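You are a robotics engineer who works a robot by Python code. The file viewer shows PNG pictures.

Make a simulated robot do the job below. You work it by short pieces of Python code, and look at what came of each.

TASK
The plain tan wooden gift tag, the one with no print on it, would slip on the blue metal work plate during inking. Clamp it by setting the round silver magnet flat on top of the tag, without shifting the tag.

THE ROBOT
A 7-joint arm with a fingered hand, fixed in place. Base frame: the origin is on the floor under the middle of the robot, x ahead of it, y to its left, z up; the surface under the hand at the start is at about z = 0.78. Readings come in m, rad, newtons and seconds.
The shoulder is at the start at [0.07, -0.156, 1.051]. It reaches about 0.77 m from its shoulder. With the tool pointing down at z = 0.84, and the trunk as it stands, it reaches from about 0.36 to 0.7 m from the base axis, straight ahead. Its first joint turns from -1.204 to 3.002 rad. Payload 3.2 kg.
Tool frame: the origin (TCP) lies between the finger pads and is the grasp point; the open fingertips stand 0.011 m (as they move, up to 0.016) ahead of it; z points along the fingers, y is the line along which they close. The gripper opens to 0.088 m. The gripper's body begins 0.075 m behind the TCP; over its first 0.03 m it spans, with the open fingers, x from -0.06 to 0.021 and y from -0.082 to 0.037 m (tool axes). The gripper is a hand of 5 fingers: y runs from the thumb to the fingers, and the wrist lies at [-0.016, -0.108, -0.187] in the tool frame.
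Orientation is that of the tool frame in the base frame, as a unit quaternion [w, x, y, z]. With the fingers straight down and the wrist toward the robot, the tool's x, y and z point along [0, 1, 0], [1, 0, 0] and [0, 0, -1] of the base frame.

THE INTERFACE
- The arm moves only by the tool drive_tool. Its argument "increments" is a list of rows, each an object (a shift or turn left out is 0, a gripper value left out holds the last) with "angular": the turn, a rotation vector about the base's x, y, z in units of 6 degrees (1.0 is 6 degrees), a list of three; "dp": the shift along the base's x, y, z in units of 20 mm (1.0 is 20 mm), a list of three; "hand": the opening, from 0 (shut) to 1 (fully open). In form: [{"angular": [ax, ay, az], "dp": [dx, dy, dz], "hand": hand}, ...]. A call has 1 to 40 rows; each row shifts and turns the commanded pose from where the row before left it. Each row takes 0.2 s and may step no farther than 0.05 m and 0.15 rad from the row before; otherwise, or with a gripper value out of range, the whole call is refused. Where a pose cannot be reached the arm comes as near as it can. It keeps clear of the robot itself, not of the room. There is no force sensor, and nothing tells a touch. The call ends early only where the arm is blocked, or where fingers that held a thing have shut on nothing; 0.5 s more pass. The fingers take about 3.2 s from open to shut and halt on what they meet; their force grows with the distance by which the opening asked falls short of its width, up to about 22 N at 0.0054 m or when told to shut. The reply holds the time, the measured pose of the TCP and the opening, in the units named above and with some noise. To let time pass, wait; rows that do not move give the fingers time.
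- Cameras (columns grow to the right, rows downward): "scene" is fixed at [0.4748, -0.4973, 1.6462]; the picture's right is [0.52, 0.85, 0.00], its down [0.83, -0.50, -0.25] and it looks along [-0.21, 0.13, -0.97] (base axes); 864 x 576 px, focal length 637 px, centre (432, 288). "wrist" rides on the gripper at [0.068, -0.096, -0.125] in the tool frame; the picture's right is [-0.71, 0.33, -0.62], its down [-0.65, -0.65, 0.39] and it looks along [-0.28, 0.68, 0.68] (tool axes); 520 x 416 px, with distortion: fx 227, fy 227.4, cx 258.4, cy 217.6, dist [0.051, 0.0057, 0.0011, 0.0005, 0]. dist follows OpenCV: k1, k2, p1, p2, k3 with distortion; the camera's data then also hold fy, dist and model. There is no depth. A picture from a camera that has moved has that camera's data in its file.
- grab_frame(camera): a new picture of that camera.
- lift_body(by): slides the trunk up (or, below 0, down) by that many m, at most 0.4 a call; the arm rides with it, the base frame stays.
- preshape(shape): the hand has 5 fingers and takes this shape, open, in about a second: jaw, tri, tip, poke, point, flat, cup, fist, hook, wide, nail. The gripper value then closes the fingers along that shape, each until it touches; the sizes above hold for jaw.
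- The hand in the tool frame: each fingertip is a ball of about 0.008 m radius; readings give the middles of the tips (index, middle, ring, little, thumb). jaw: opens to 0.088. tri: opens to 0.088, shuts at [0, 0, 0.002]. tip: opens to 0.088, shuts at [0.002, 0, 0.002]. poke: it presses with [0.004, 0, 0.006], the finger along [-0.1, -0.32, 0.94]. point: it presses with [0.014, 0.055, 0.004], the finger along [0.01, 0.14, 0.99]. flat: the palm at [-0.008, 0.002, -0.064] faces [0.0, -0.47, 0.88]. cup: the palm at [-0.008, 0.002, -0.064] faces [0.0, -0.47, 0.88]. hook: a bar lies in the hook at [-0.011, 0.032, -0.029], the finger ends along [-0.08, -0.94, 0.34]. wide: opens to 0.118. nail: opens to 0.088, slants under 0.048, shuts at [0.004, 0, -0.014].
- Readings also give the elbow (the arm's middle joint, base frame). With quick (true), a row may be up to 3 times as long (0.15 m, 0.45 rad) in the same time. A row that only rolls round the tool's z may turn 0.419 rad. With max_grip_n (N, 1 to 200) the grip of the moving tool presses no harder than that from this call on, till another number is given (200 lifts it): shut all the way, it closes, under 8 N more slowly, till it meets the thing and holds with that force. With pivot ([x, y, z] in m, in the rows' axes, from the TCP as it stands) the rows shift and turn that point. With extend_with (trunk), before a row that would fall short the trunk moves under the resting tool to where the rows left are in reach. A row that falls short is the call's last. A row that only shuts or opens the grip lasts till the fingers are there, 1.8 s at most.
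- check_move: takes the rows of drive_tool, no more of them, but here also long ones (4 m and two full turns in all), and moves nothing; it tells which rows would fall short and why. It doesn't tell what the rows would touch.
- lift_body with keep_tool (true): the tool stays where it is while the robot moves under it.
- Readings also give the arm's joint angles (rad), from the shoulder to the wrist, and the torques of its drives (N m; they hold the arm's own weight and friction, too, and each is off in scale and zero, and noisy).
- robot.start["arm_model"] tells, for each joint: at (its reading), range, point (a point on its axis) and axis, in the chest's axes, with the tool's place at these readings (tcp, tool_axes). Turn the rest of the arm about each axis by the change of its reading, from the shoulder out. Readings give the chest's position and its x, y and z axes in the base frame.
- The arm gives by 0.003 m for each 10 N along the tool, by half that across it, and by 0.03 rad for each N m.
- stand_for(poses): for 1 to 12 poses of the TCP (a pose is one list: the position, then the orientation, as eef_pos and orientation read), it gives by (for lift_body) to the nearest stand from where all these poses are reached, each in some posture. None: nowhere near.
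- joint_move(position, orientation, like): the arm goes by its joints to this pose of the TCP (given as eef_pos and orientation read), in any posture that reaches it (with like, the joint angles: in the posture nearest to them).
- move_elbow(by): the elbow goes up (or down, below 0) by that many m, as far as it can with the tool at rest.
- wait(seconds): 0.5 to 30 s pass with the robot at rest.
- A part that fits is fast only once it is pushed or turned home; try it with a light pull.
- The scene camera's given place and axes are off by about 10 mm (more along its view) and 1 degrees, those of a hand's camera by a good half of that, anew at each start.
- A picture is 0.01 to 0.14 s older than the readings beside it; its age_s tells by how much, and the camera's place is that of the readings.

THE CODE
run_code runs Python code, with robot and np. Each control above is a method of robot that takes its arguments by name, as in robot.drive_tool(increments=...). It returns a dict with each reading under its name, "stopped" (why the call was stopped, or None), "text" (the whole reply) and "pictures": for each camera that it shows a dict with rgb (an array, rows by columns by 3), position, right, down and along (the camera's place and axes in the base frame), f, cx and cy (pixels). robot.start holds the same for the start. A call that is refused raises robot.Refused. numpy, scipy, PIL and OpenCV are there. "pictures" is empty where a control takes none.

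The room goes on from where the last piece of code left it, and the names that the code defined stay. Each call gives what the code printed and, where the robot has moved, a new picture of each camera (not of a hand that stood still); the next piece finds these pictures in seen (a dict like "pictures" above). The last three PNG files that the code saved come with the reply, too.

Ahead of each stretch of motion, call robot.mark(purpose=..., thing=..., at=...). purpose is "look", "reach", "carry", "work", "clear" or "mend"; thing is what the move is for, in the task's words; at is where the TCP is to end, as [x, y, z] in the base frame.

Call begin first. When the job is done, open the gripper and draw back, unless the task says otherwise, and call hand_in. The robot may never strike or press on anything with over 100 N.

Request:
begin()

```text
The code runs in /workdir/runs/start0.
clock: 0.0
eef_pos: [0.3913, -0.3785, 1.028]
orientation: [-0.001, 0.706, 0.708, 0.0]
opening: 0.0879
shape: jaw
fingertips: [[0.0088, 0.0505, -0.0006], [-0.0099, 0.0515, 0.0038], [-0.028, 0.0517, -0.001], [-0.0462, 0.0471, -0.0198], [0.0001, -0.0525, 0.0018]]
joint angles: [2.628, 1.836, 1.236, 1.948, -1.646, -1.669, 0.126]
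joint torques: [4.05, -7.96, 5.7, 0.79, -0.03, 0.78, -0.02]
elbow: [0.0608, -0.4002, 1.0104]
trunk travel left (down, up): [-0.676, 0.164]
chest position: [0.0002, -0.0021, 1.0508]
chest axes: [[1.0, 0.0002, 0.0], [-0.0002, 1.0, 0.002], [0.0, -0.002, 1.0]]
at 0 s; pictures: scene, wrist
```

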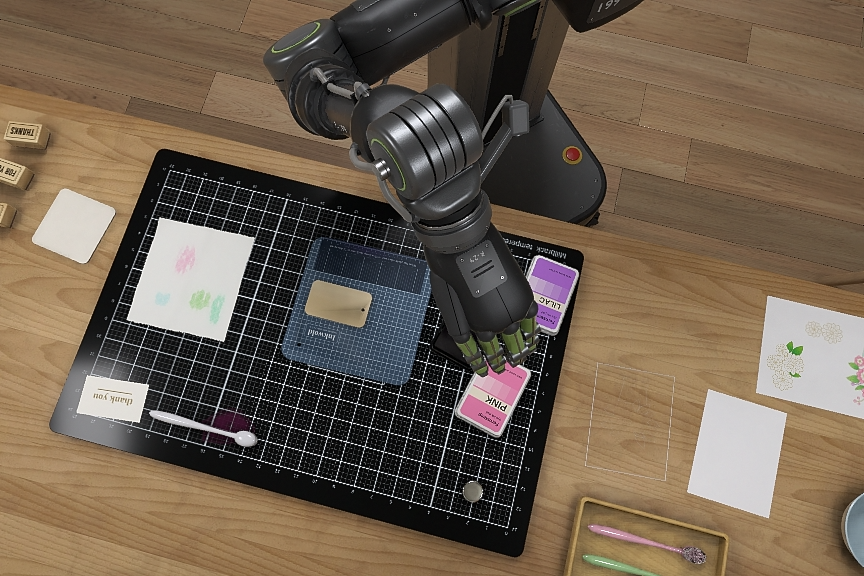

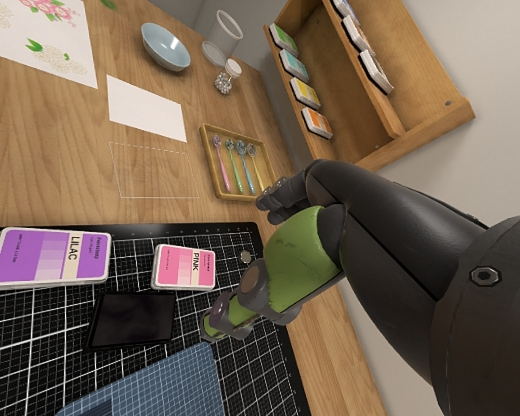

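```python
import cv2
from PIL import Image
s=robot.start
print(s.keys())
for k,p in s['pictures'].items():
    print(k,{a:b for a,b in p.items() if a!='rgb'})
print(s['arm_model'])
P=s['pictures']
def crop(p,x0,y0,x1,y1,sc,name):
    im=Image.fromarray(p['rgb']).crop((x0,y0,x1,y1)).resize(((x1-x0)*sc,(y1-y0)*sc),Image.BICUBIC); im.save(name)
crop(P['scene'],442,461,502,521,14,'a.png')
crop(P['scene'],270,225,450,395,5,'b.png')
crop(P['wrist'],220,232,280,292,14,'c.png')
```

```text
dict_keys(['stopped', 'text', 'clock', 'eef_pos', 'orientation', 'opening', 'shape', 'fingertips', 'joint angles', 'joint torques', 'elbow', 'trunk travel left (down, up)', 'chest position', 'chest axes', 'pictures', 'arm_model'])
scene {'position': array([ 0.4748, -0.4973,  1.6462]), 'right': array([0.5203, 0.854 , 0.    ]), 'down': array([ 0.8268, -0.5037, -0.2505]), 'along': array([-0.2139,  0.1303, -0.9681]), 'f': 637.0, 'cx': 432.0, 'cy': 288.0, 'age_s': 0.039}
wrist {'position': array([ 0.2944, -0.3101,  1.1514]), 'right': array([ 0.3325, -0.7082,  0.6227]), 'down': array([-0.6547, -0.6486, -0.388 ]), 'along': array([ 0.6788, -0.2787, -0.6794]), 'f': 227.0, 'cx': 258.4, 'cy': 217.6, 'fy': 227.4, 'dist': array([0.051 , 0.0057, 0.0011, 0.0005, 0.    ]), 'model': 'radial', 'age_s': 0.036}
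{'at': [2.62899, 1.83556, 1.23517, 1.94796, -1.64532, -1.66853, 0.12549], 'range': [[-1.15192, 2.96706], [-0.40143, 2.56563], [-2.56563, 2.56563], [0.03491, 2.51327], [-2.86234, 2.86234], [-2.00713, 2.00713], [-3.00197, 3.00197]], 'point': [[0.07, -0.088, 0.0004], [0.07, -0.1536, 0.0006], [0.0604, -0.2256, -0.0163], [0.0587, -0.4005, -0.0378], [0.1336, -0.416, 0.0278], [0.2837, -0.3898, 0.1661], [0.3168, -0.3899, 0.1221]], 'axis': [[0.0, -1.0, 0.002], [0.8715, -0.001, -0.4905], [-0.1284, -0.9656, -0.2262], [-0.6669, -0.0847, 0.7403], [0.7297, 0.1271, 0.6719], [0.1009, -0.9918, 0.078], [0.6018, -0.0016, -0.7986]], 'slides': [False, False, False, False, False, False, False], 'tcp': [0.3915, -0.3741, -0.0208], 'tool_axes': [[-0.0009, 1.0, -0.0028], [1.0, 0.0009, 0.0], [0.0, -0.0028, -1.0]]}
at 0 s; pictures: a.png, b.png, c.png
```

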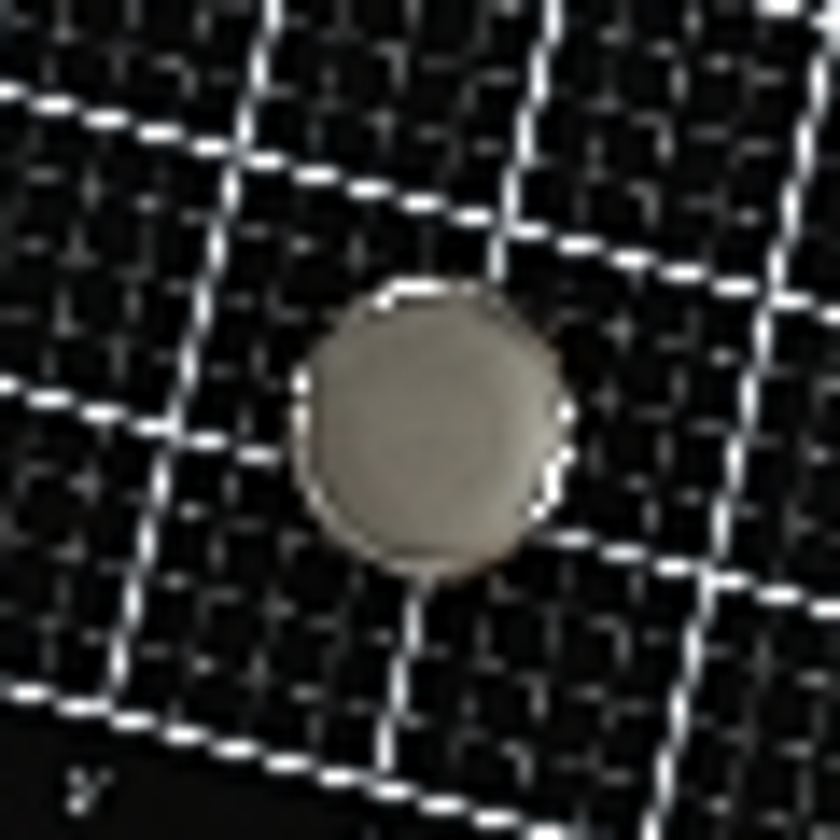

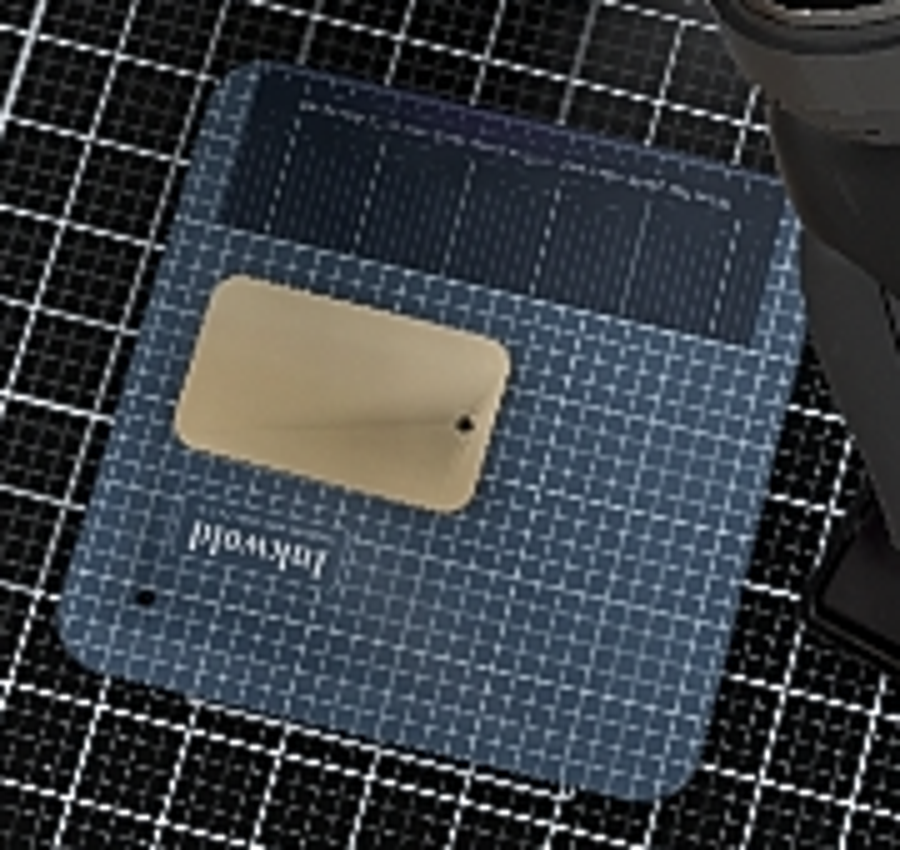

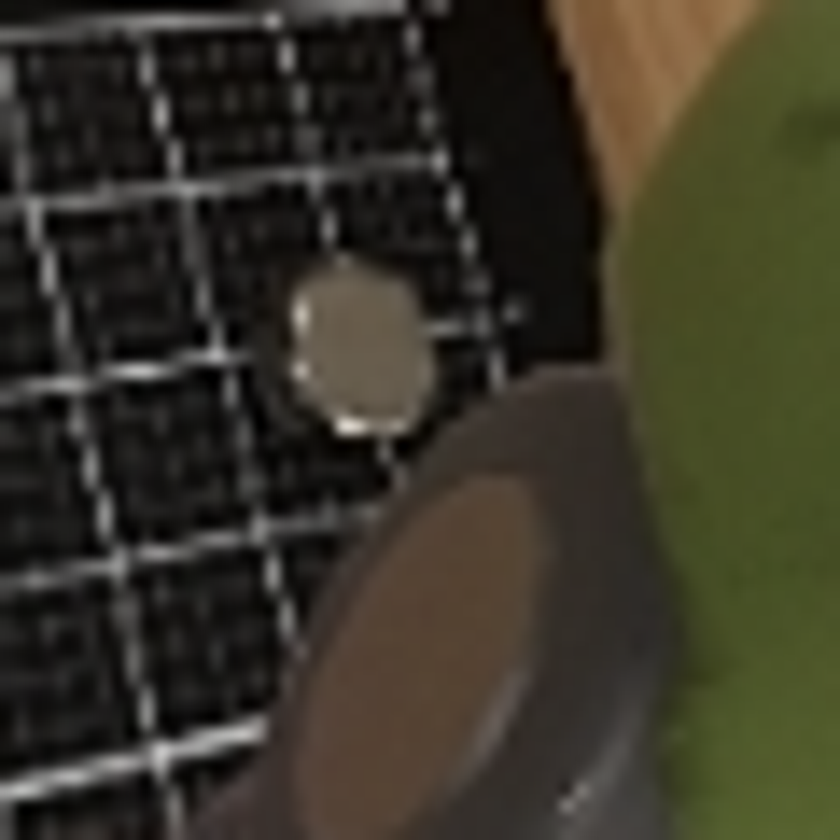

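```python
from scipy.spatial.transform import Rotation as Rot
def Kof(p): return np.array([[p['f'],0,p['cx']],[0,p.get('fy',p['f']),p['cy']],[0,0,1.]])
def Rof(p):
    R=np.array([p['right'],p['down'],p['along']]).T
    u,_,v=np.linalg.svd(R); return u@v
def ray(p,u,v):
    n=cv2.undistortPoints(np.array([[[u,v]]],float),Kof(p),np.array(p.get('dist',np.zeros(5)),float))[0,0]
    d=Rof(p)@np.array([n[0],n[1],1]); return np.array(p['position']),d/np.linalg.norm(d)
def onz(p,u,v,z):
    o,d=ray(p,u,v); return o+d*(z-o[2])/d[2]
def proj(p,X):
    X=np.atleast_2d(X); c=(X-p['position'])@Rof(p)
    return cv2.projectPoints(c,np.zeros(3),np.zeros(3),Kof(p),np.array(p.get('dist',np.zeros(5)),float))[0][:,0]
def tri(rs):
    A=np.zeros((3,3));b=np.zeros(3)
    for o,d in rs:
        M=np.eye(3)-np.outer(d,d);A+=M;b+=M@o
    X=np.linalg.solve(A,b); return X,[np.linalg.norm(np.cross(X-o,d)) for o,d in rs]
S0,W0=P['scene'],P['wrist']
print(tri([ray(S0,442+432/14-.5,461+430/14-.5),ray(W0,220+362/14-.5,232+350/14-.5)]))
for z in (0.78,0.79):
    print(onz(S0,472.4,491.2,z),onz(S0,338,303,z))
def ortho(p,z,x0,x1,y0,y1,res):
    xs=np.arange(x1,x0,-res);ys=np.arange(y1,y0,-res)
    X,Y=np.meshgrid(xs,ys,indexing='ij')
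    pts=np.stack([X.ravel(),Y.ravel(),np.full(X.size,z)],1)
    c=(pts-p['position'])@Rof(p); x=c[:,0]/c[:,2];y=c[:,1]/c[:,2]
    k1,k2,p1,p2,k3=p.get('dist',np.zeros(5)); r2=x*x+y*y; g=1+k1*r2+k2*r2*r2
    u=(x*g+2*p1*x*y+p2*(r2+2*x*x))*p['f']+p['cx']; v=(y*g+p1*(r2+2*y*y)+2*p2*x*y)*p.get('fy',p['f'])+p['cy']
    u[c[:,2]<0.01]=-10
    return cv2.remap(p['rgb'],u.reshape(X.shape).astype('f4'),v.reshape(X.shape).astype('f4'),cv2.INTER_CUBIC)
Image.fromarray(ortho(S0,0.783,0.05,0.7,-0.85,-0.1,0.0007)).save('a.png')
Image.fromarray(ortho(W0,0.783,0.05,0.7,-0.85,-0.1,0.0007)).save('b.png')
crop(W0,0,200,320,416,4,'c.png')
```

```text
(array([ 0.54497825, -0.47456119,  0.79020408]), [np.float64(0.004201787893195882), np.float64(0.004201787893195911)])
[ 0.54325297 -0.47762756  0.78      ] [ 0.23360376 -0.50402843  0.78      ]
[ 0.5424627  -0.47785467  0.79      ] [ 0.2363883  -0.50395075  0.79      ]
at 0 s; pictures: a.png, b.png, c.png
```

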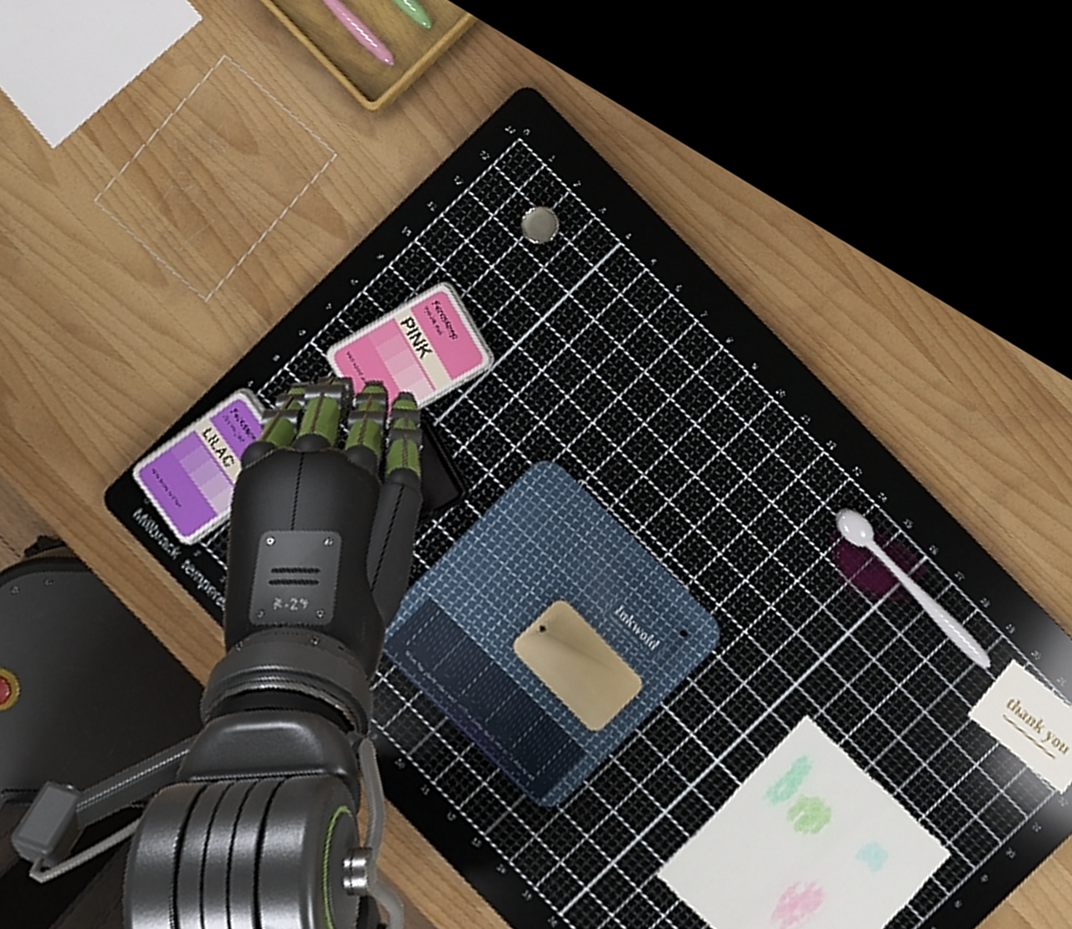

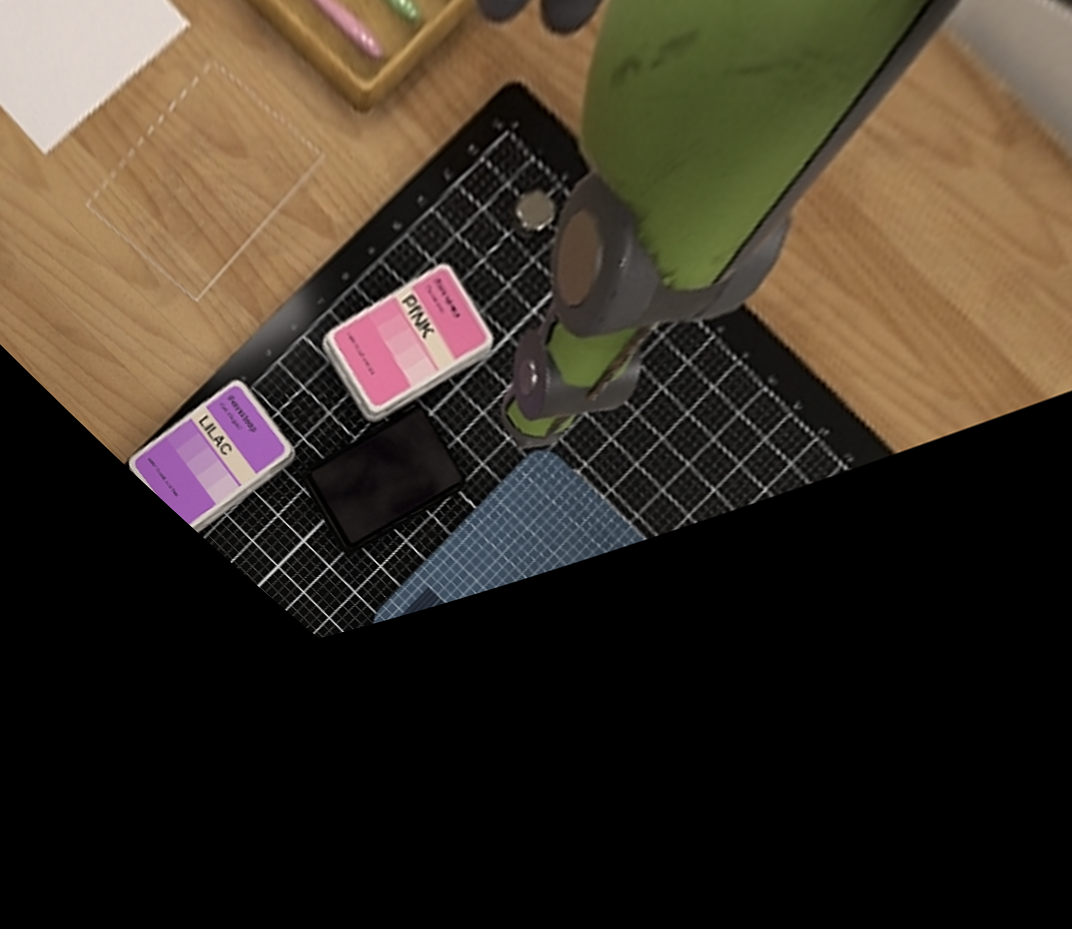

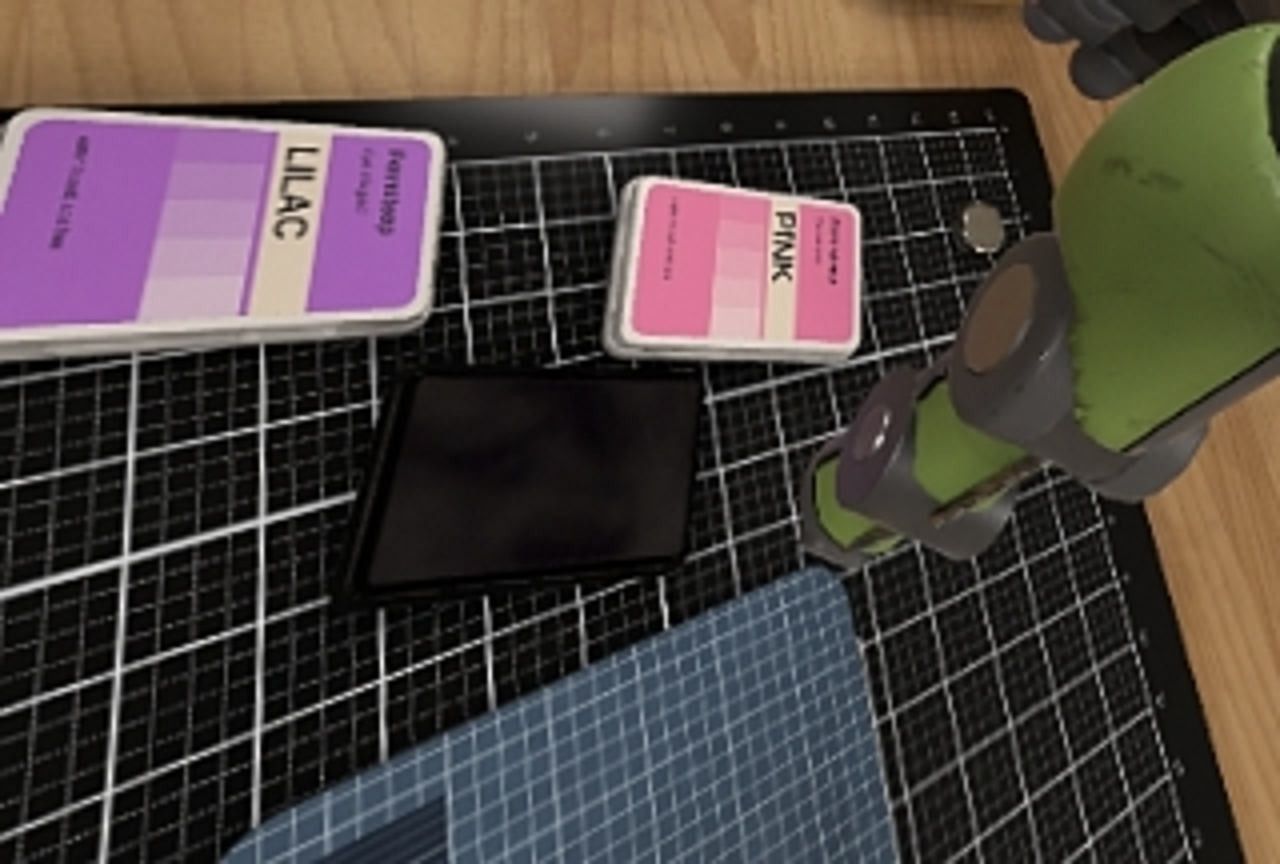

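```python
from scipy.optimize import least_squares
from scipy.ndimage import map_coordinates, gaussian_filter
G=0.0254
def T_(R,t):
    T=np.eye(4);T[:3,:3]=R;T[:3,3]=t;return T
def v2T(v): return T_(Rot.from_rotvec(v[:3]).as_matrix(),v[3:6])
def T2v(T): return np.r_[Rot.from_matrix(T[:3,:3]).as_rotvec(),T[:3,3]]
def Tcam(p): return T_(Rof(p),p['position'])
inv=np.linalg.inv
def pc(p,c):
    x=c[:,0]/c[:,2];y=c[:,1]/c[:,2]
    k1,k2,p1,p2,k3=p.get('dist',np.zeros(5)); r2=x*x+y*y; g=1+k1*r2+k2*r2*r2
    return np.stack([(x*g+2*p1*x*y+p2*(r2+2*x*x))*p['f']+p['cx'],(y*g+p1*(r2+2*y*y)+2*p2*x*y)*p.get('fy',p['f'])+p['cy']],1)
def ap(T,X): return np.atleast_2d(X)@T[:3,:3].T+T[:3,3]
# mat frame: x along short side (toward -x,+y), y along long side
ang=np.arctan2(0.70,-0.68)
Tm0=T_(Rot.from_euler('z',ang).as_matrix(),[0.6027,-0.464,0.783])
NA,NB=13,22
pts=[];dirs=[]
for i in range(NA+1):
    for j in range(NB):
        for t in (0.375,0.625): pts.append([i*G,(j+t)*G,0]);dirs.append([0,1,0])
for j in range(NB+1):
    for i in range(NA):
        for t in (0.375,0.625): pts.append([(i+t)*G,j*G,0]);dirs.append([1,0,0])
pts=np.array(pts);dirs=np.array(dirs,float)
def overlay(p,Tcm,name,sc=2,ok=None):
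    im=cv2.resize(p['rgb'],None,fx=sc,fy=sc,interpolation=cv2.INTER_CUBIC)
    X=np.array([[i*G,j*G,0] for i in range(NA+1) for j in range(NB+1)])
    c=ap(Tcm,X);c=c[c[:,2]>0.03]
    for u,v in pc(p,c):
        if abs(u)<2000 and abs(v)<2000: cv2.circle(im,(int(round((u+.5)*sc-.5)),int(round((v+.5)*sc-.5))),2,(255,0,0),-1)
    if ok is not None:
        for u,v in ok: cv2.circle(im,(int(round((u+.5)*sc-.5)),int(round((v+.5)*sc-.5))),1,(0,255,0),-1)
    Image.fromarray(im).save(name)
# coarse search on scene
g=gaussian_filter(S0['rgb'].min(2).astype(float),0.8)-gaussian_filter(S0['rgb'].min(2).astype(float),3)
best=[]
for da in np.arange(-4,4,0.1):
  for sc in np.arange(0.94,1.08,0.002):
    T=inv(Tcam(S0))@Tm0@v2T([0,0,np.radians(da),0,0,0])
    uv=pc(S0,ap(T,pts*sc)); best.append((map_coordinates(g,[uv[:,1],uv[:,0]],order=1).mean(),da,sc))
best.sort(reverse=True);print(best[:4])
Tm0=Tm0@v2T([0,0,np.radians(best[0][1]),0,0,0])
overlay(S0,inv(Tcam(S0))@Tm0,'a.png')
```

```text
[(np.float64(22.880296262636055), np.float64(3.552713678800501e-15), np.float64(1.004)), (np.float64(21.399492452917134), np.float64(3.552713678800501e-15), np.float64(1.002)), (np.float64(21.15085492215359), np.float64(-0.09999999999999654), np.float64(1.004)), (np.float64(20.86778842500396), np.float64(3.552713678800501e-15), np.float64(1.006))]
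at 0 s; pictures: a.png
```

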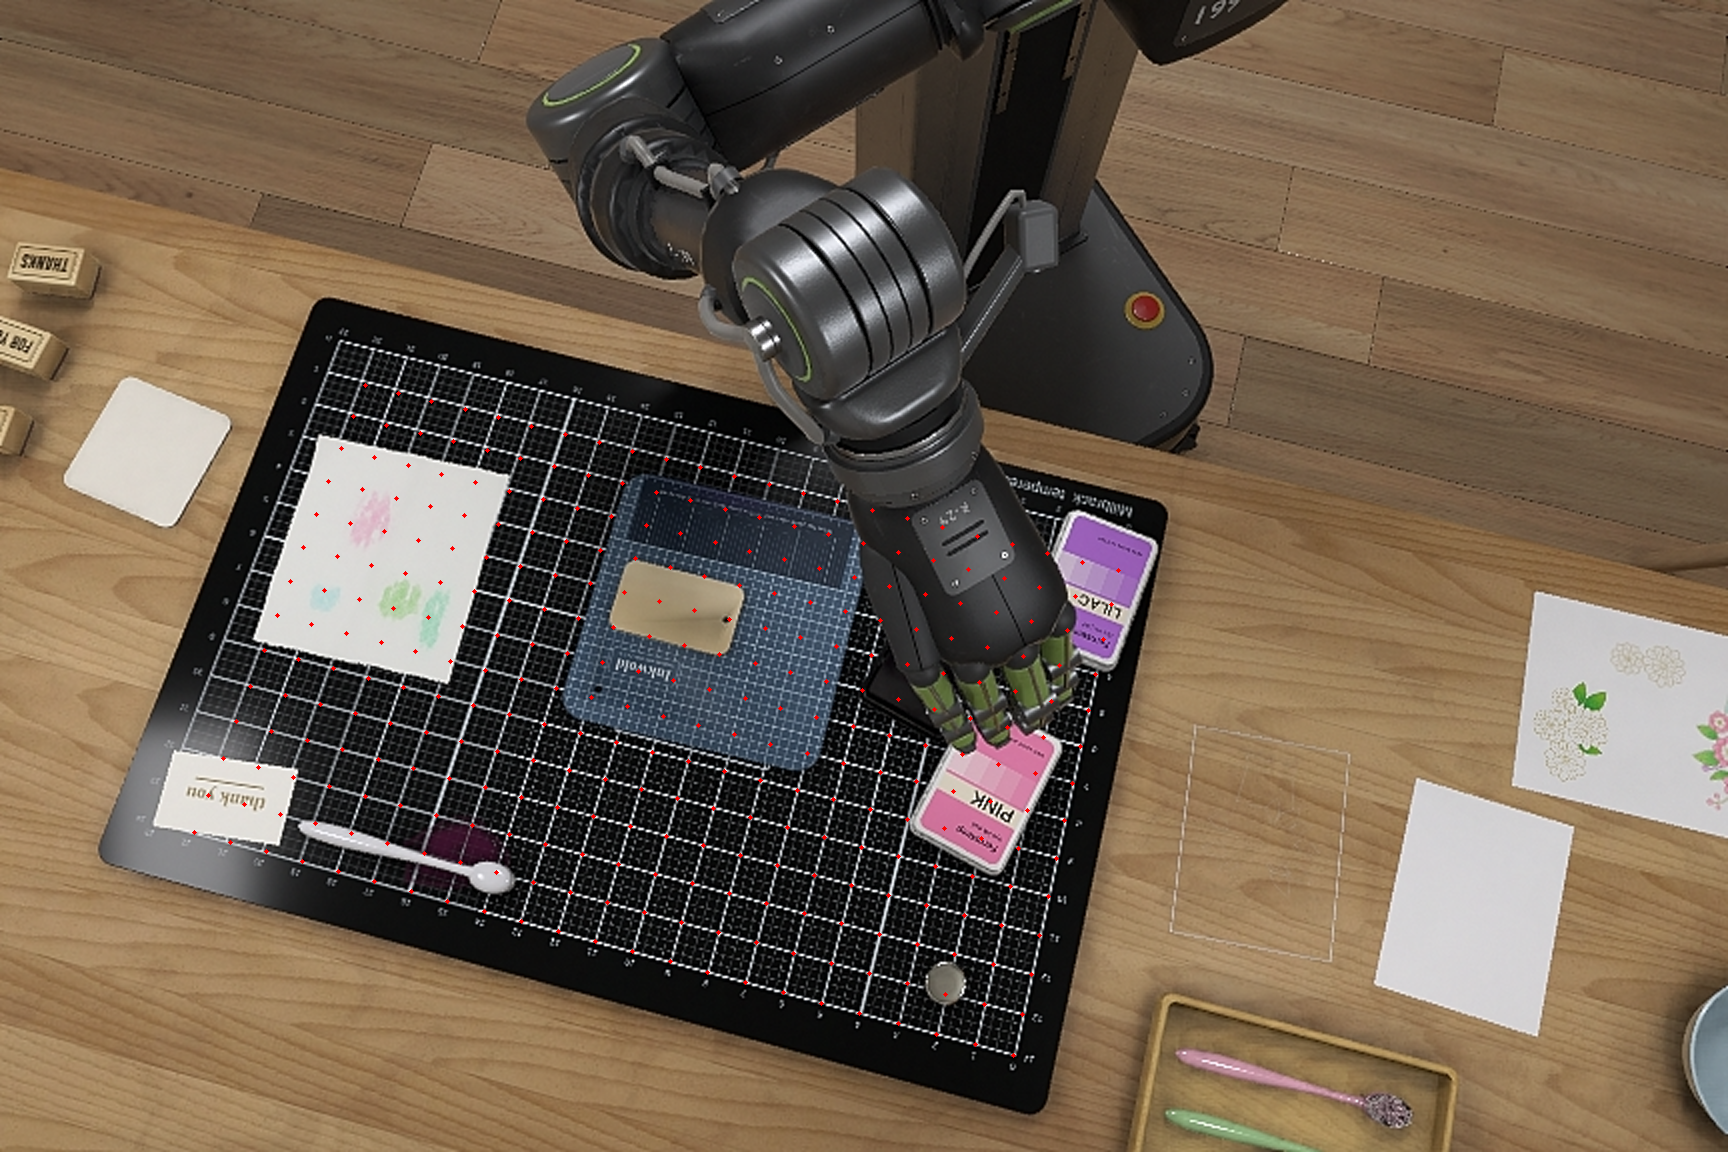

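```python
NA,NB=14,23
pts=[];dirs=[]
for i in range(NA+1):
    for j in range(NB):
        for t in (0.375,0.625): pts.append([i*G,(j+t)*G,0]);dirs.append([0,1,0])
for j in range(NB+1):
    for i in range(NA):
        for t in (0.375,0.625): pts.append([(i+t)*G,j*G,0]);dirs.append([1,0,0])
pts=np.array(pts);dirs=np.array(dirs,float)
def ridge(p,Tcm,frac=0.2):
    rgb=p['rgb'].astype(float);g=rgb.mean(2);H,W=g.shape
    sat=gaussian_filter(rgb.max(2)-rgb.min(2),1)
    out=[]
    for X,d in zip(pts,dirs):
        n3=np.array([d[1],d[0],0])
        c=ap(Tcm,[X,X+d*G*0.12,X+n3*G])
        if c[:,2].min()<0.03 or np.abs(c[0,:2]/c[0,2]).max()>1.3: continue
        q=pc(p,c);u=q[0];t=q[1]-u;n=np.array([-t[1],t[0]])/np.linalg.norm(t)
        pitch=abs((q[2]-u)@n)
        if pitch<7: continue
        w=max(2.5,pitch*frac)
        if not(w+3<u[0]<W-w-4 and w+3<u[1]<H-w-4): continue
        ss=np.arange(-w,w+.01,0.2);ts=np.linspace(-1,1,9)
        Q=u+ss[:,None,None]*n+ts[None,:,None]*t
        A=map_coordinates(g,[Q[...,1],Q[...,0]],order=1);pr=A.mean(1)
        if map_coordinates(sat,[Q[...,1],Q[...,0]],order=1).mean()>14: continue
        k=pr.argmax()
        if k<4 or k>len(ss)-5: continue
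        lo=max(pr[:k].min(),pr[k:].min())
        if lo>60 or pr[k]-lo<55 or A[k].min()<lo+15: continue
        th=lo+0.4*(pr[k]-lo);a=k;b=k
        while a>0 and pr[a]>th:a-=1
        while b<len(ss)-1 and pr[b]>th:b+=1
        ww=np.clip(pr[a:b+1]-th,0,None);s0=(ww*ss[a:b+1]).sum()/ww.sum()
        out.append(np.r_[X,u+s0*n,n])
    return np.array(out)
def gres(p,T,o): return ((pc(p,ap(T,o[:,:3]))-o[:,3:5])*o[:,5:7]).sum(1)
def fitgrid(p,T,fr=(0.4,0.3,0.2,0.18)):
    for f in fr:
        o=ridge(p,T,f)
        r=least_squares(lambda v:gres(p,v2T(v)@T,o),np.zeros(6),loss='soft_l1' if f>0.25 else 'cauchy',f_scale=0.3,x_scale=0.01)
        T=v2T(r.x)@T
    e=gres(p,T,o);o=o[abs(e)<0.7]
    print('n',len(e),len(o),'rms',np.sqrt((e[abs(e)<0.7]**2).mean()))
    return T,o
np.set_printoptions(precision=4,suppress=True)
Ts,os_=fitgrid(S0,inv(Tcam(S0))@Tm0)
print(Tcam(S0)@Ts)
Tm1=Tm0.copy();Tm1[:2,3]+=[0.004,0.006]
Tw,ow=fitgrid(W0,inv(Tcam(W0))@Tm1)
print(Tcam(W0)@Tw)
overlay(W0,Tw,'a.png',3,ow[:,3:5])
```

```text
n 735 735 rms 0.060545446677341616
[[-0.6974 -0.7166  0.0121  0.6029]
 [ 0.7167 -0.6974  0.0054 -0.4633]
 [ 0.0046  0.0124  0.9999  0.7834]
 [ 0.      0.      0.      1.    ]]
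n 239 239 rms 0.11892207993990794
[[-0.7066 -0.7075  0.0066  0.609 ]
 [ 0.7076 -0.7067  0.0011 -0.4561]
 [ 0.0039  0.0055  1.      0.781 ]
 [ 0.      0.      0.      1.    ]]
at 0 s; pictures: a.png
```

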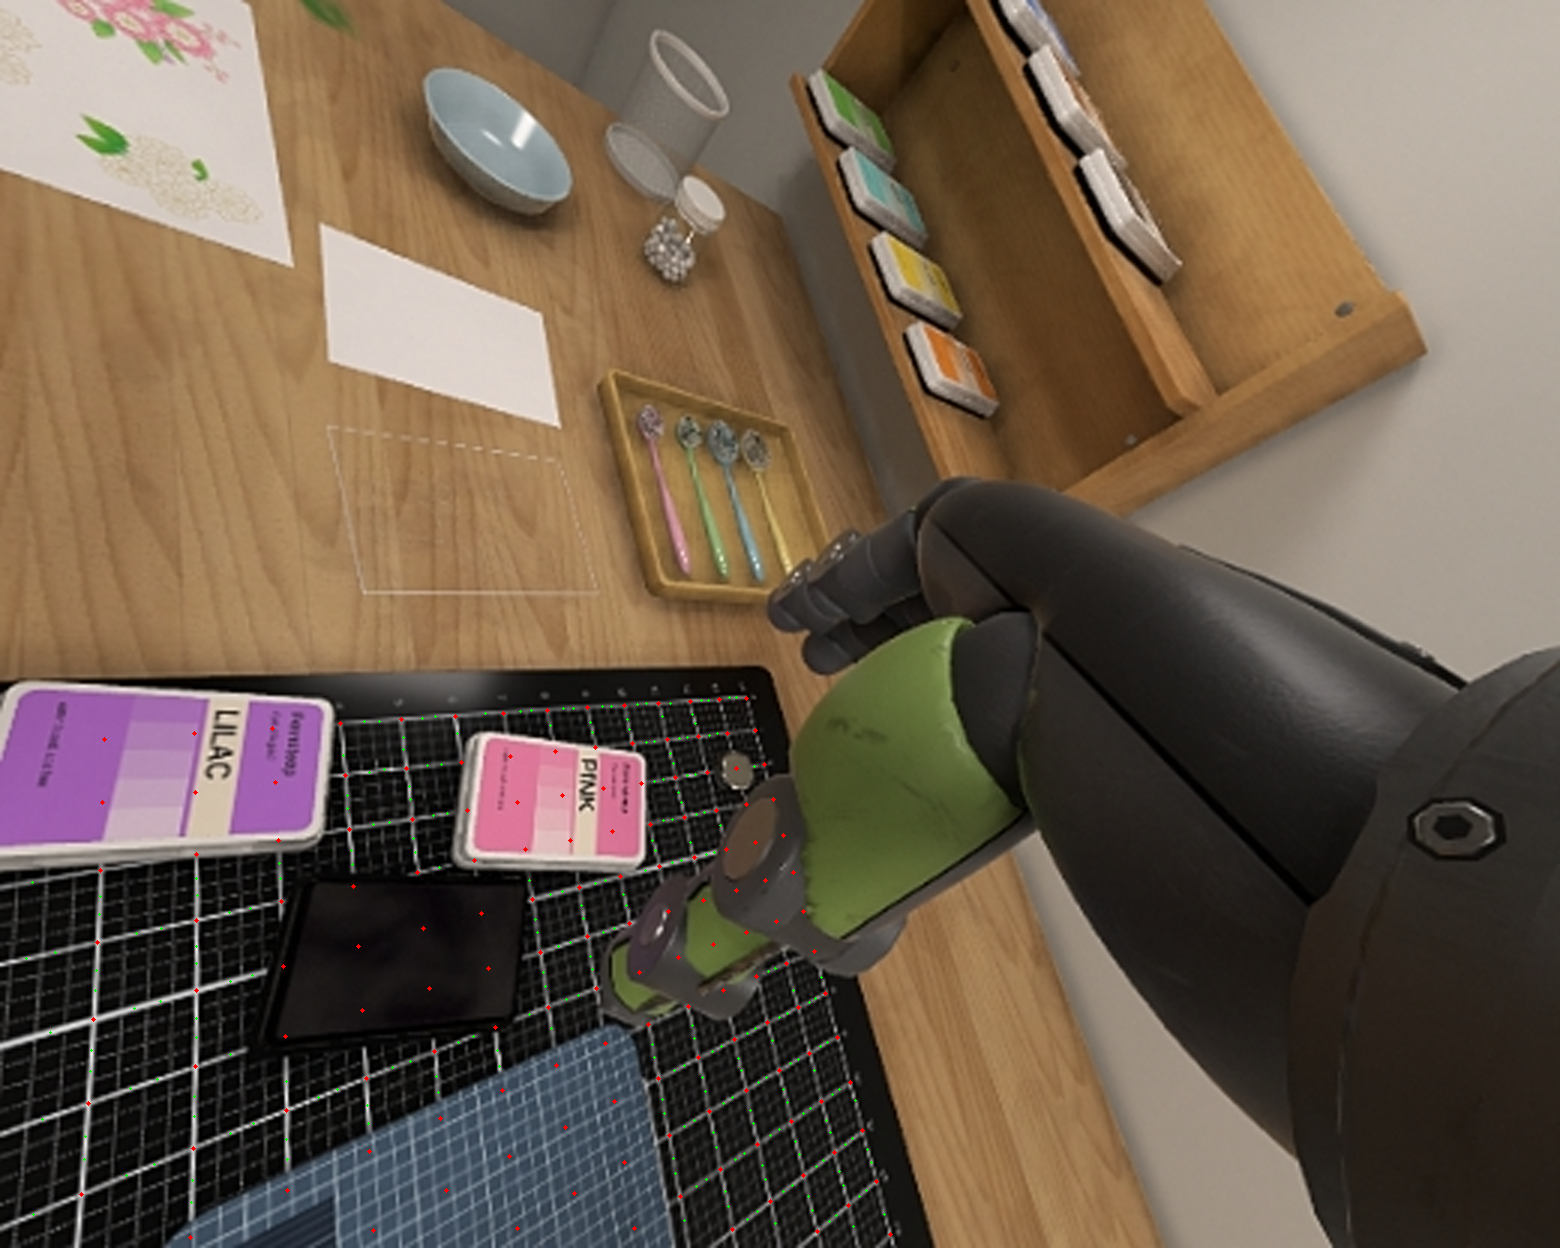

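```python
def inmat(p,Tcm):
    q=dict(p);T=inv(Tcm);q['position']=T[:3,3];q['right'],q['down'],q['along']=T[:3,0],T[:3,1],T[:3,2];return q
Sm,Wm=inmat(S0,Ts),inmat(W0,Tw)
print(Sm['position'],Wm['position'])
M,e=tri([ray(Sm,442+432/14-.5,461+430/14-.5),ray(Wm,220+362/14-.5,232+350/14-.5)]);print(M,e)
fr=[robot.grab_frame(camera='scene') for _ in range(4)]
print(fr[0].keys(),fr[0]['text'])
Sm['rgb']=np.mean([f['pictures']['scene']['rgb'] for f in fr]+[S0['rgb']],0).astype('u1')
Image.fromarray(ortho(Sm,0.004,0.17,0.29,0.23,0.35,0.00015)).save('a.png')
Image.fromarray(ortho(Sm,0.006,0.005,0.055,0.03,0.08,0.00007)).save('b.png')
def tagfit(p):
    o=ortho(p,0.004,0.15,0.31,0.21,0.37,0.0002).astype(int)
    m=((o[...,0]>115)&(o[...,0]-o[...,2]>10)).astype('u1')
    c=max(cv2.findContours(m,cv2.RETR_EXTERNAL,cv2.CHAIN_APPROX_NONE)[0],key=cv2.contourArea)
    (cx,cy),(w,h),a=cv2.minAreaRect(c)
    return np.array([0.31-cy*0.0002,0.37-cx*0.0002,w*0.0002,h*0.0002,a])
tag0=tagfit(Sm);print(tag0)
Tbm=T_(Rot.from_euler('z',np.radians(134.8)).as_matrix(),[0.6075,-0.458,0.7825])
print(ap(Tbm,M),ap(Tbm,[tag0[0],tag0[1],0.004]))
R0=np.array([[0,1,0],[1,0,0],[0,0,-1.]])
def Ryaw(d): return Rot.from_euler('z',d,degrees=True).as_matrix()@R0
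def Rq(q): return Rot.from_quat([q[1],q[2],q[3],q[0]]).as_matrix()
def row(dp,dyaw=0,hand=None):
    r={'dp':[float(x)/0.02 for x in dp],'angular':[0,0,float(dyaw)/6]}
    if hand is not None:r['hand']=float(hand)
    return r
p0=np.array(s['eef_pos']);m=ap(Tbm,M)[0];t=ap(Tbm,[tag0[0],tag0[1],0.01])[0]
for y1,y2 in((-25,-45),(-30,-30),(0,0)):
    print(robot.check_move(increments=[row(m+[0,0,.06]-p0,y1),row([0,0,-.06]),row([0,0,.06]),row(t-m,y2-y1),row([0,0,-.06])])['text'])
```

```text
[0.0689 0.1262 0.861 ] [0.327  0.1215 0.3685]
[0.0318 0.0539 0.0078] [np.float64(0.00014817578213881732), np.float64(0.00014817578213880054)]
dict_keys(['stopped', 'text', 'taken', 'pictures']) taken
[ 0.2259  0.2906  0.086   0.051  -0.    ]
[[ 0.5469 -0.4734  0.7903]] [[ 0.2421 -0.5025  0.7865]]
every row is in reach
fingertips at the last pose, as now bent (base frame): [[0.284, -0.53, 0.794], [0.272, -0.545, 0.79], [0.259, -0.557, 0.794], [0.243, -0.567, 0.813], [0.205, -0.464, 0.791]]
every row is in reach
fingertips at the last pose, as now bent (base frame): [[0.29, -0.518, 0.794], [0.282, -0.536, 0.79], [0.273, -0.551, 0.794], [0.26, -0.564, 0.813], [0.196, -0.475, 0.791]]
every row is in reach
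fingertips at the last pose, as now bent (base frame): [[0.292, -0.492, 0.794], [0.294, -0.511, 0.79], [0.293, -0.529, 0.794], [0.289, -0.547, 0.813], [0.189, -0.501, 0.791]]
at 0 s; pictures: scene, wrist, a.png, b.png
```

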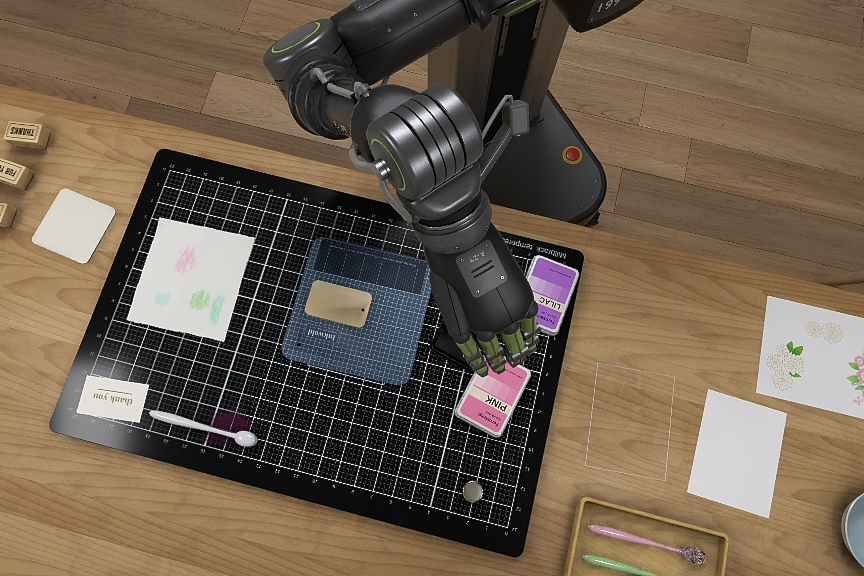

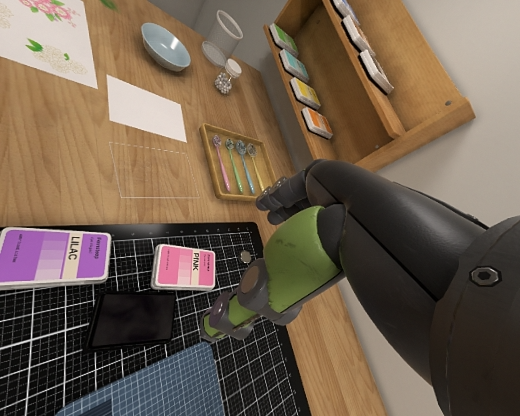

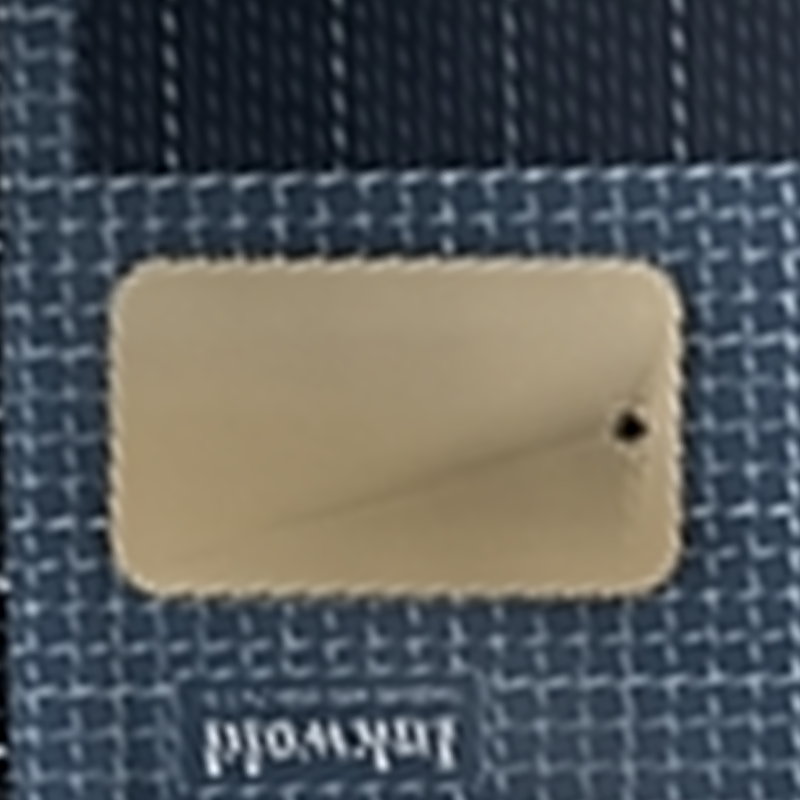

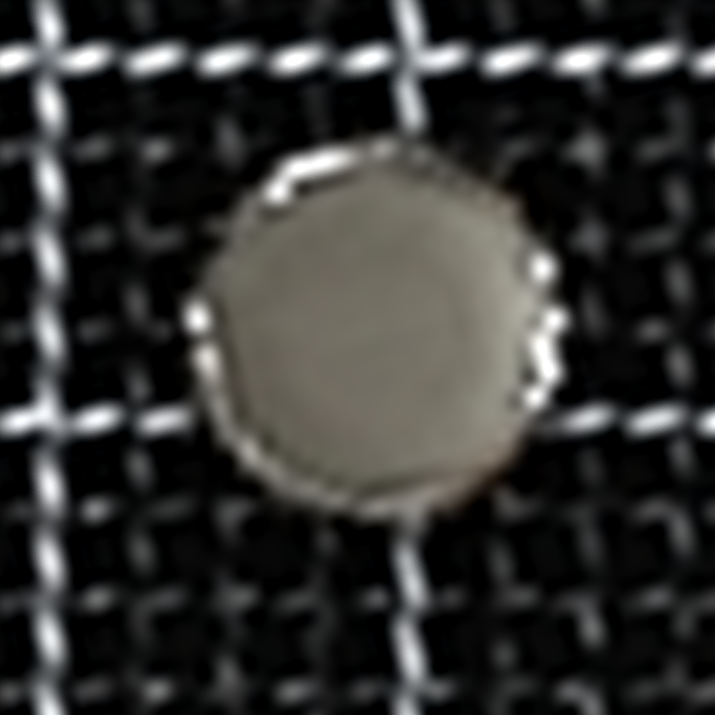

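```python
def show(r):
    for k in ('stopped','clock','eef_pos','orientation','opening','fingertips','joint angles','joint torques','elbow','chest position'): print(k,r.get(k))
cmd=np.array([0.3913,-0.3785,1.028]);cyaw=0.
def go(path,yaws=None,hands=None,**kw):
    global cmd,cyaw
    rows=[];p=cmd.copy();y=cyaw
    for i,q in enumerate(path):
        yy=y if yaws is None else yaws[i]
        rows.append(row(np.array(q)-p,yy-y,None if hands is None else hands[i]));p=np.array(q,float);y=yy
    r=robot.drive_tool(increments=rows,**kw);cmd=p;cyaw=y;return r
def ease(n): return (1-np.cos(np.pi*np.arange(1,n+1)/n))/2
tgt=m.copy();tgt[2]=0.84;tgt-=Ryaw(-30)@[0.004,0,0]
robot.mark(purpose='reach',thing='round silver magnet',at=[float(tgt[0]),float(tgt[1]),0.785])
r=robot.preshape(shape='nail');show(r)
e=ease(12)
path=[cmd+(tgt-cmd)*np.array([1-(1-a)**1.5,1-(1-a)**1.5,a**1.2]) for a in e]
r1=go(path,-30*e,1+(0.038/0.088-1)*np.minimum(1,np.arange(1,13)/10));show(r1);print(cmd,r1['pictures'].keys())
```

```text
stopped None
clock 0.9
eef_pos [0.3914, -0.3784, 1.0278]
orientation [-0.001, 0.706, 0.708, 0.0]
opening 0.088
fingertips [[0.002, 0.0497, -0.002], [-0.0104, 0.0004, -0.0376], [-0.0289, -0.005, -0.0442], [-0.042, -0.0065, -0.048], [0.0001, -0.0525, 0.0018]]
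joint angles [2.628, 1.836, 1.234, 1.948, -1.646, -1.669, 0.126]
joint torques [3.72, -7.61, 5.59, 0.65, -0.05, 0.8, -0.05]
elbow [0.0608, -0.4002, 1.0104]
chest position [0.0002, -0.0021, 1.0508]
stopped None
clock 4.5
eef_pos [0.5434, -0.4759, 0.8394]
orientation [0.0, 0.866, 0.5, 0.0]
opening 0.0365
fingertips [[0.0034, 0.0273, -0.0125], [-0.0099, -0.0011, -0.04], [-0.0281, -0.0033, -0.0477], [-0.042, -0.0071, -0.0538], [0.003, -0.0272, -0.0132]]
joint angles [2.183, 1.328, 0.752, 1.353, -1.766, -0.836, 0.651]
joint torques [8.91, -5.45, 6.87, -0.74, -0.32, 0.51, -0.04]
elbow [0.1467, -0.3925, 1.0785]
chest position [0.0007, -0.0022, 1.0508]
[ 0.5449 -0.4769  0.84  ] dict_keys([])
at 5 s; pictures: scene, wrist
```

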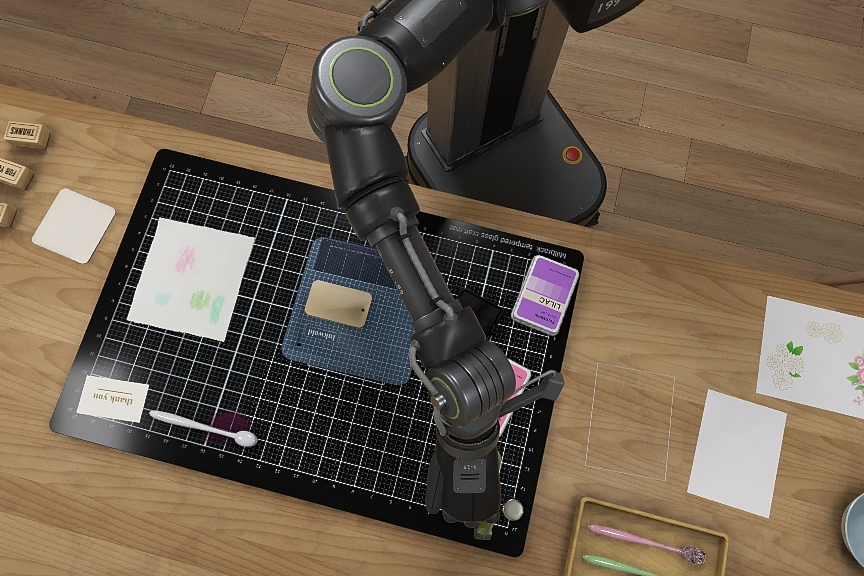

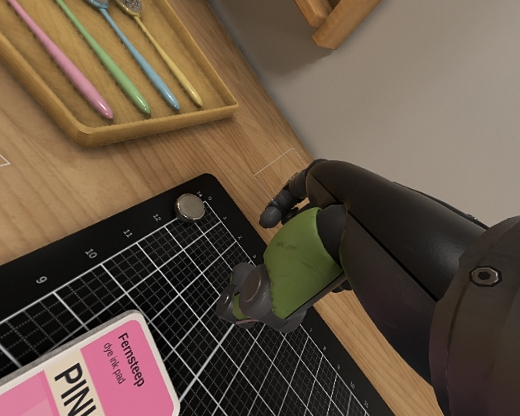

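```python
S1,W1=seen['scene'],seen['wrist']
Ts1,_=fitgrid(S1,Ts)
print('mat change',T2v(inv(Ts)@Ts1))
Tw1,ow1=fitgrid(W1,inv(Tcam(W1))@Tcam(W0)@Tw)
print(Tcam(W1)@Tw1)
overlay(W1,Tw1,'a.png',3,ow1[:,3:5])
Sm1,Wm1=inmat(S1,Ts1),inmat(W1,Tw1)
print('old place in wrist',proj(Wm1,M),'tag',tagfit(Sm1))
Image.fromarray(ortho(Sm1,0.008,-0.025,0.025,-0.025,0.025,0.00007)).save('b.png')
W1b=robot.grab_frame(camera='wrist')['pictures']['wrist']
a=[Image.fromarray(w['rgb']).crop((165,183,215,233)).resize((700,700),Image.BICUBIC) for w in (W1,W1b)]
Image.fromarray(np.hstack([np.array(x) for x in a])).save('c.png')
```

```text
n 673 673 rms 0.06233544638063642
mat change [ 0.     -0.0001 -0.      0.      0.     -0.    ]
n 124 124 rms 0.043548156709714396
[[-0.7082 -0.706   0.0051  0.6164]
 [ 0.706  -0.7082 -0.0011 -0.4566]
 [ 0.0044  0.0028  1.      0.7828]
 [ 0.      0.      0.      1.    ]]
old place in wrist [[222.3233 259.5653]] tag [ 0.2258  0.2908  0.0508  0.086  90.    ]
at 5 s; pictures: a.png, b.png, c.png
```

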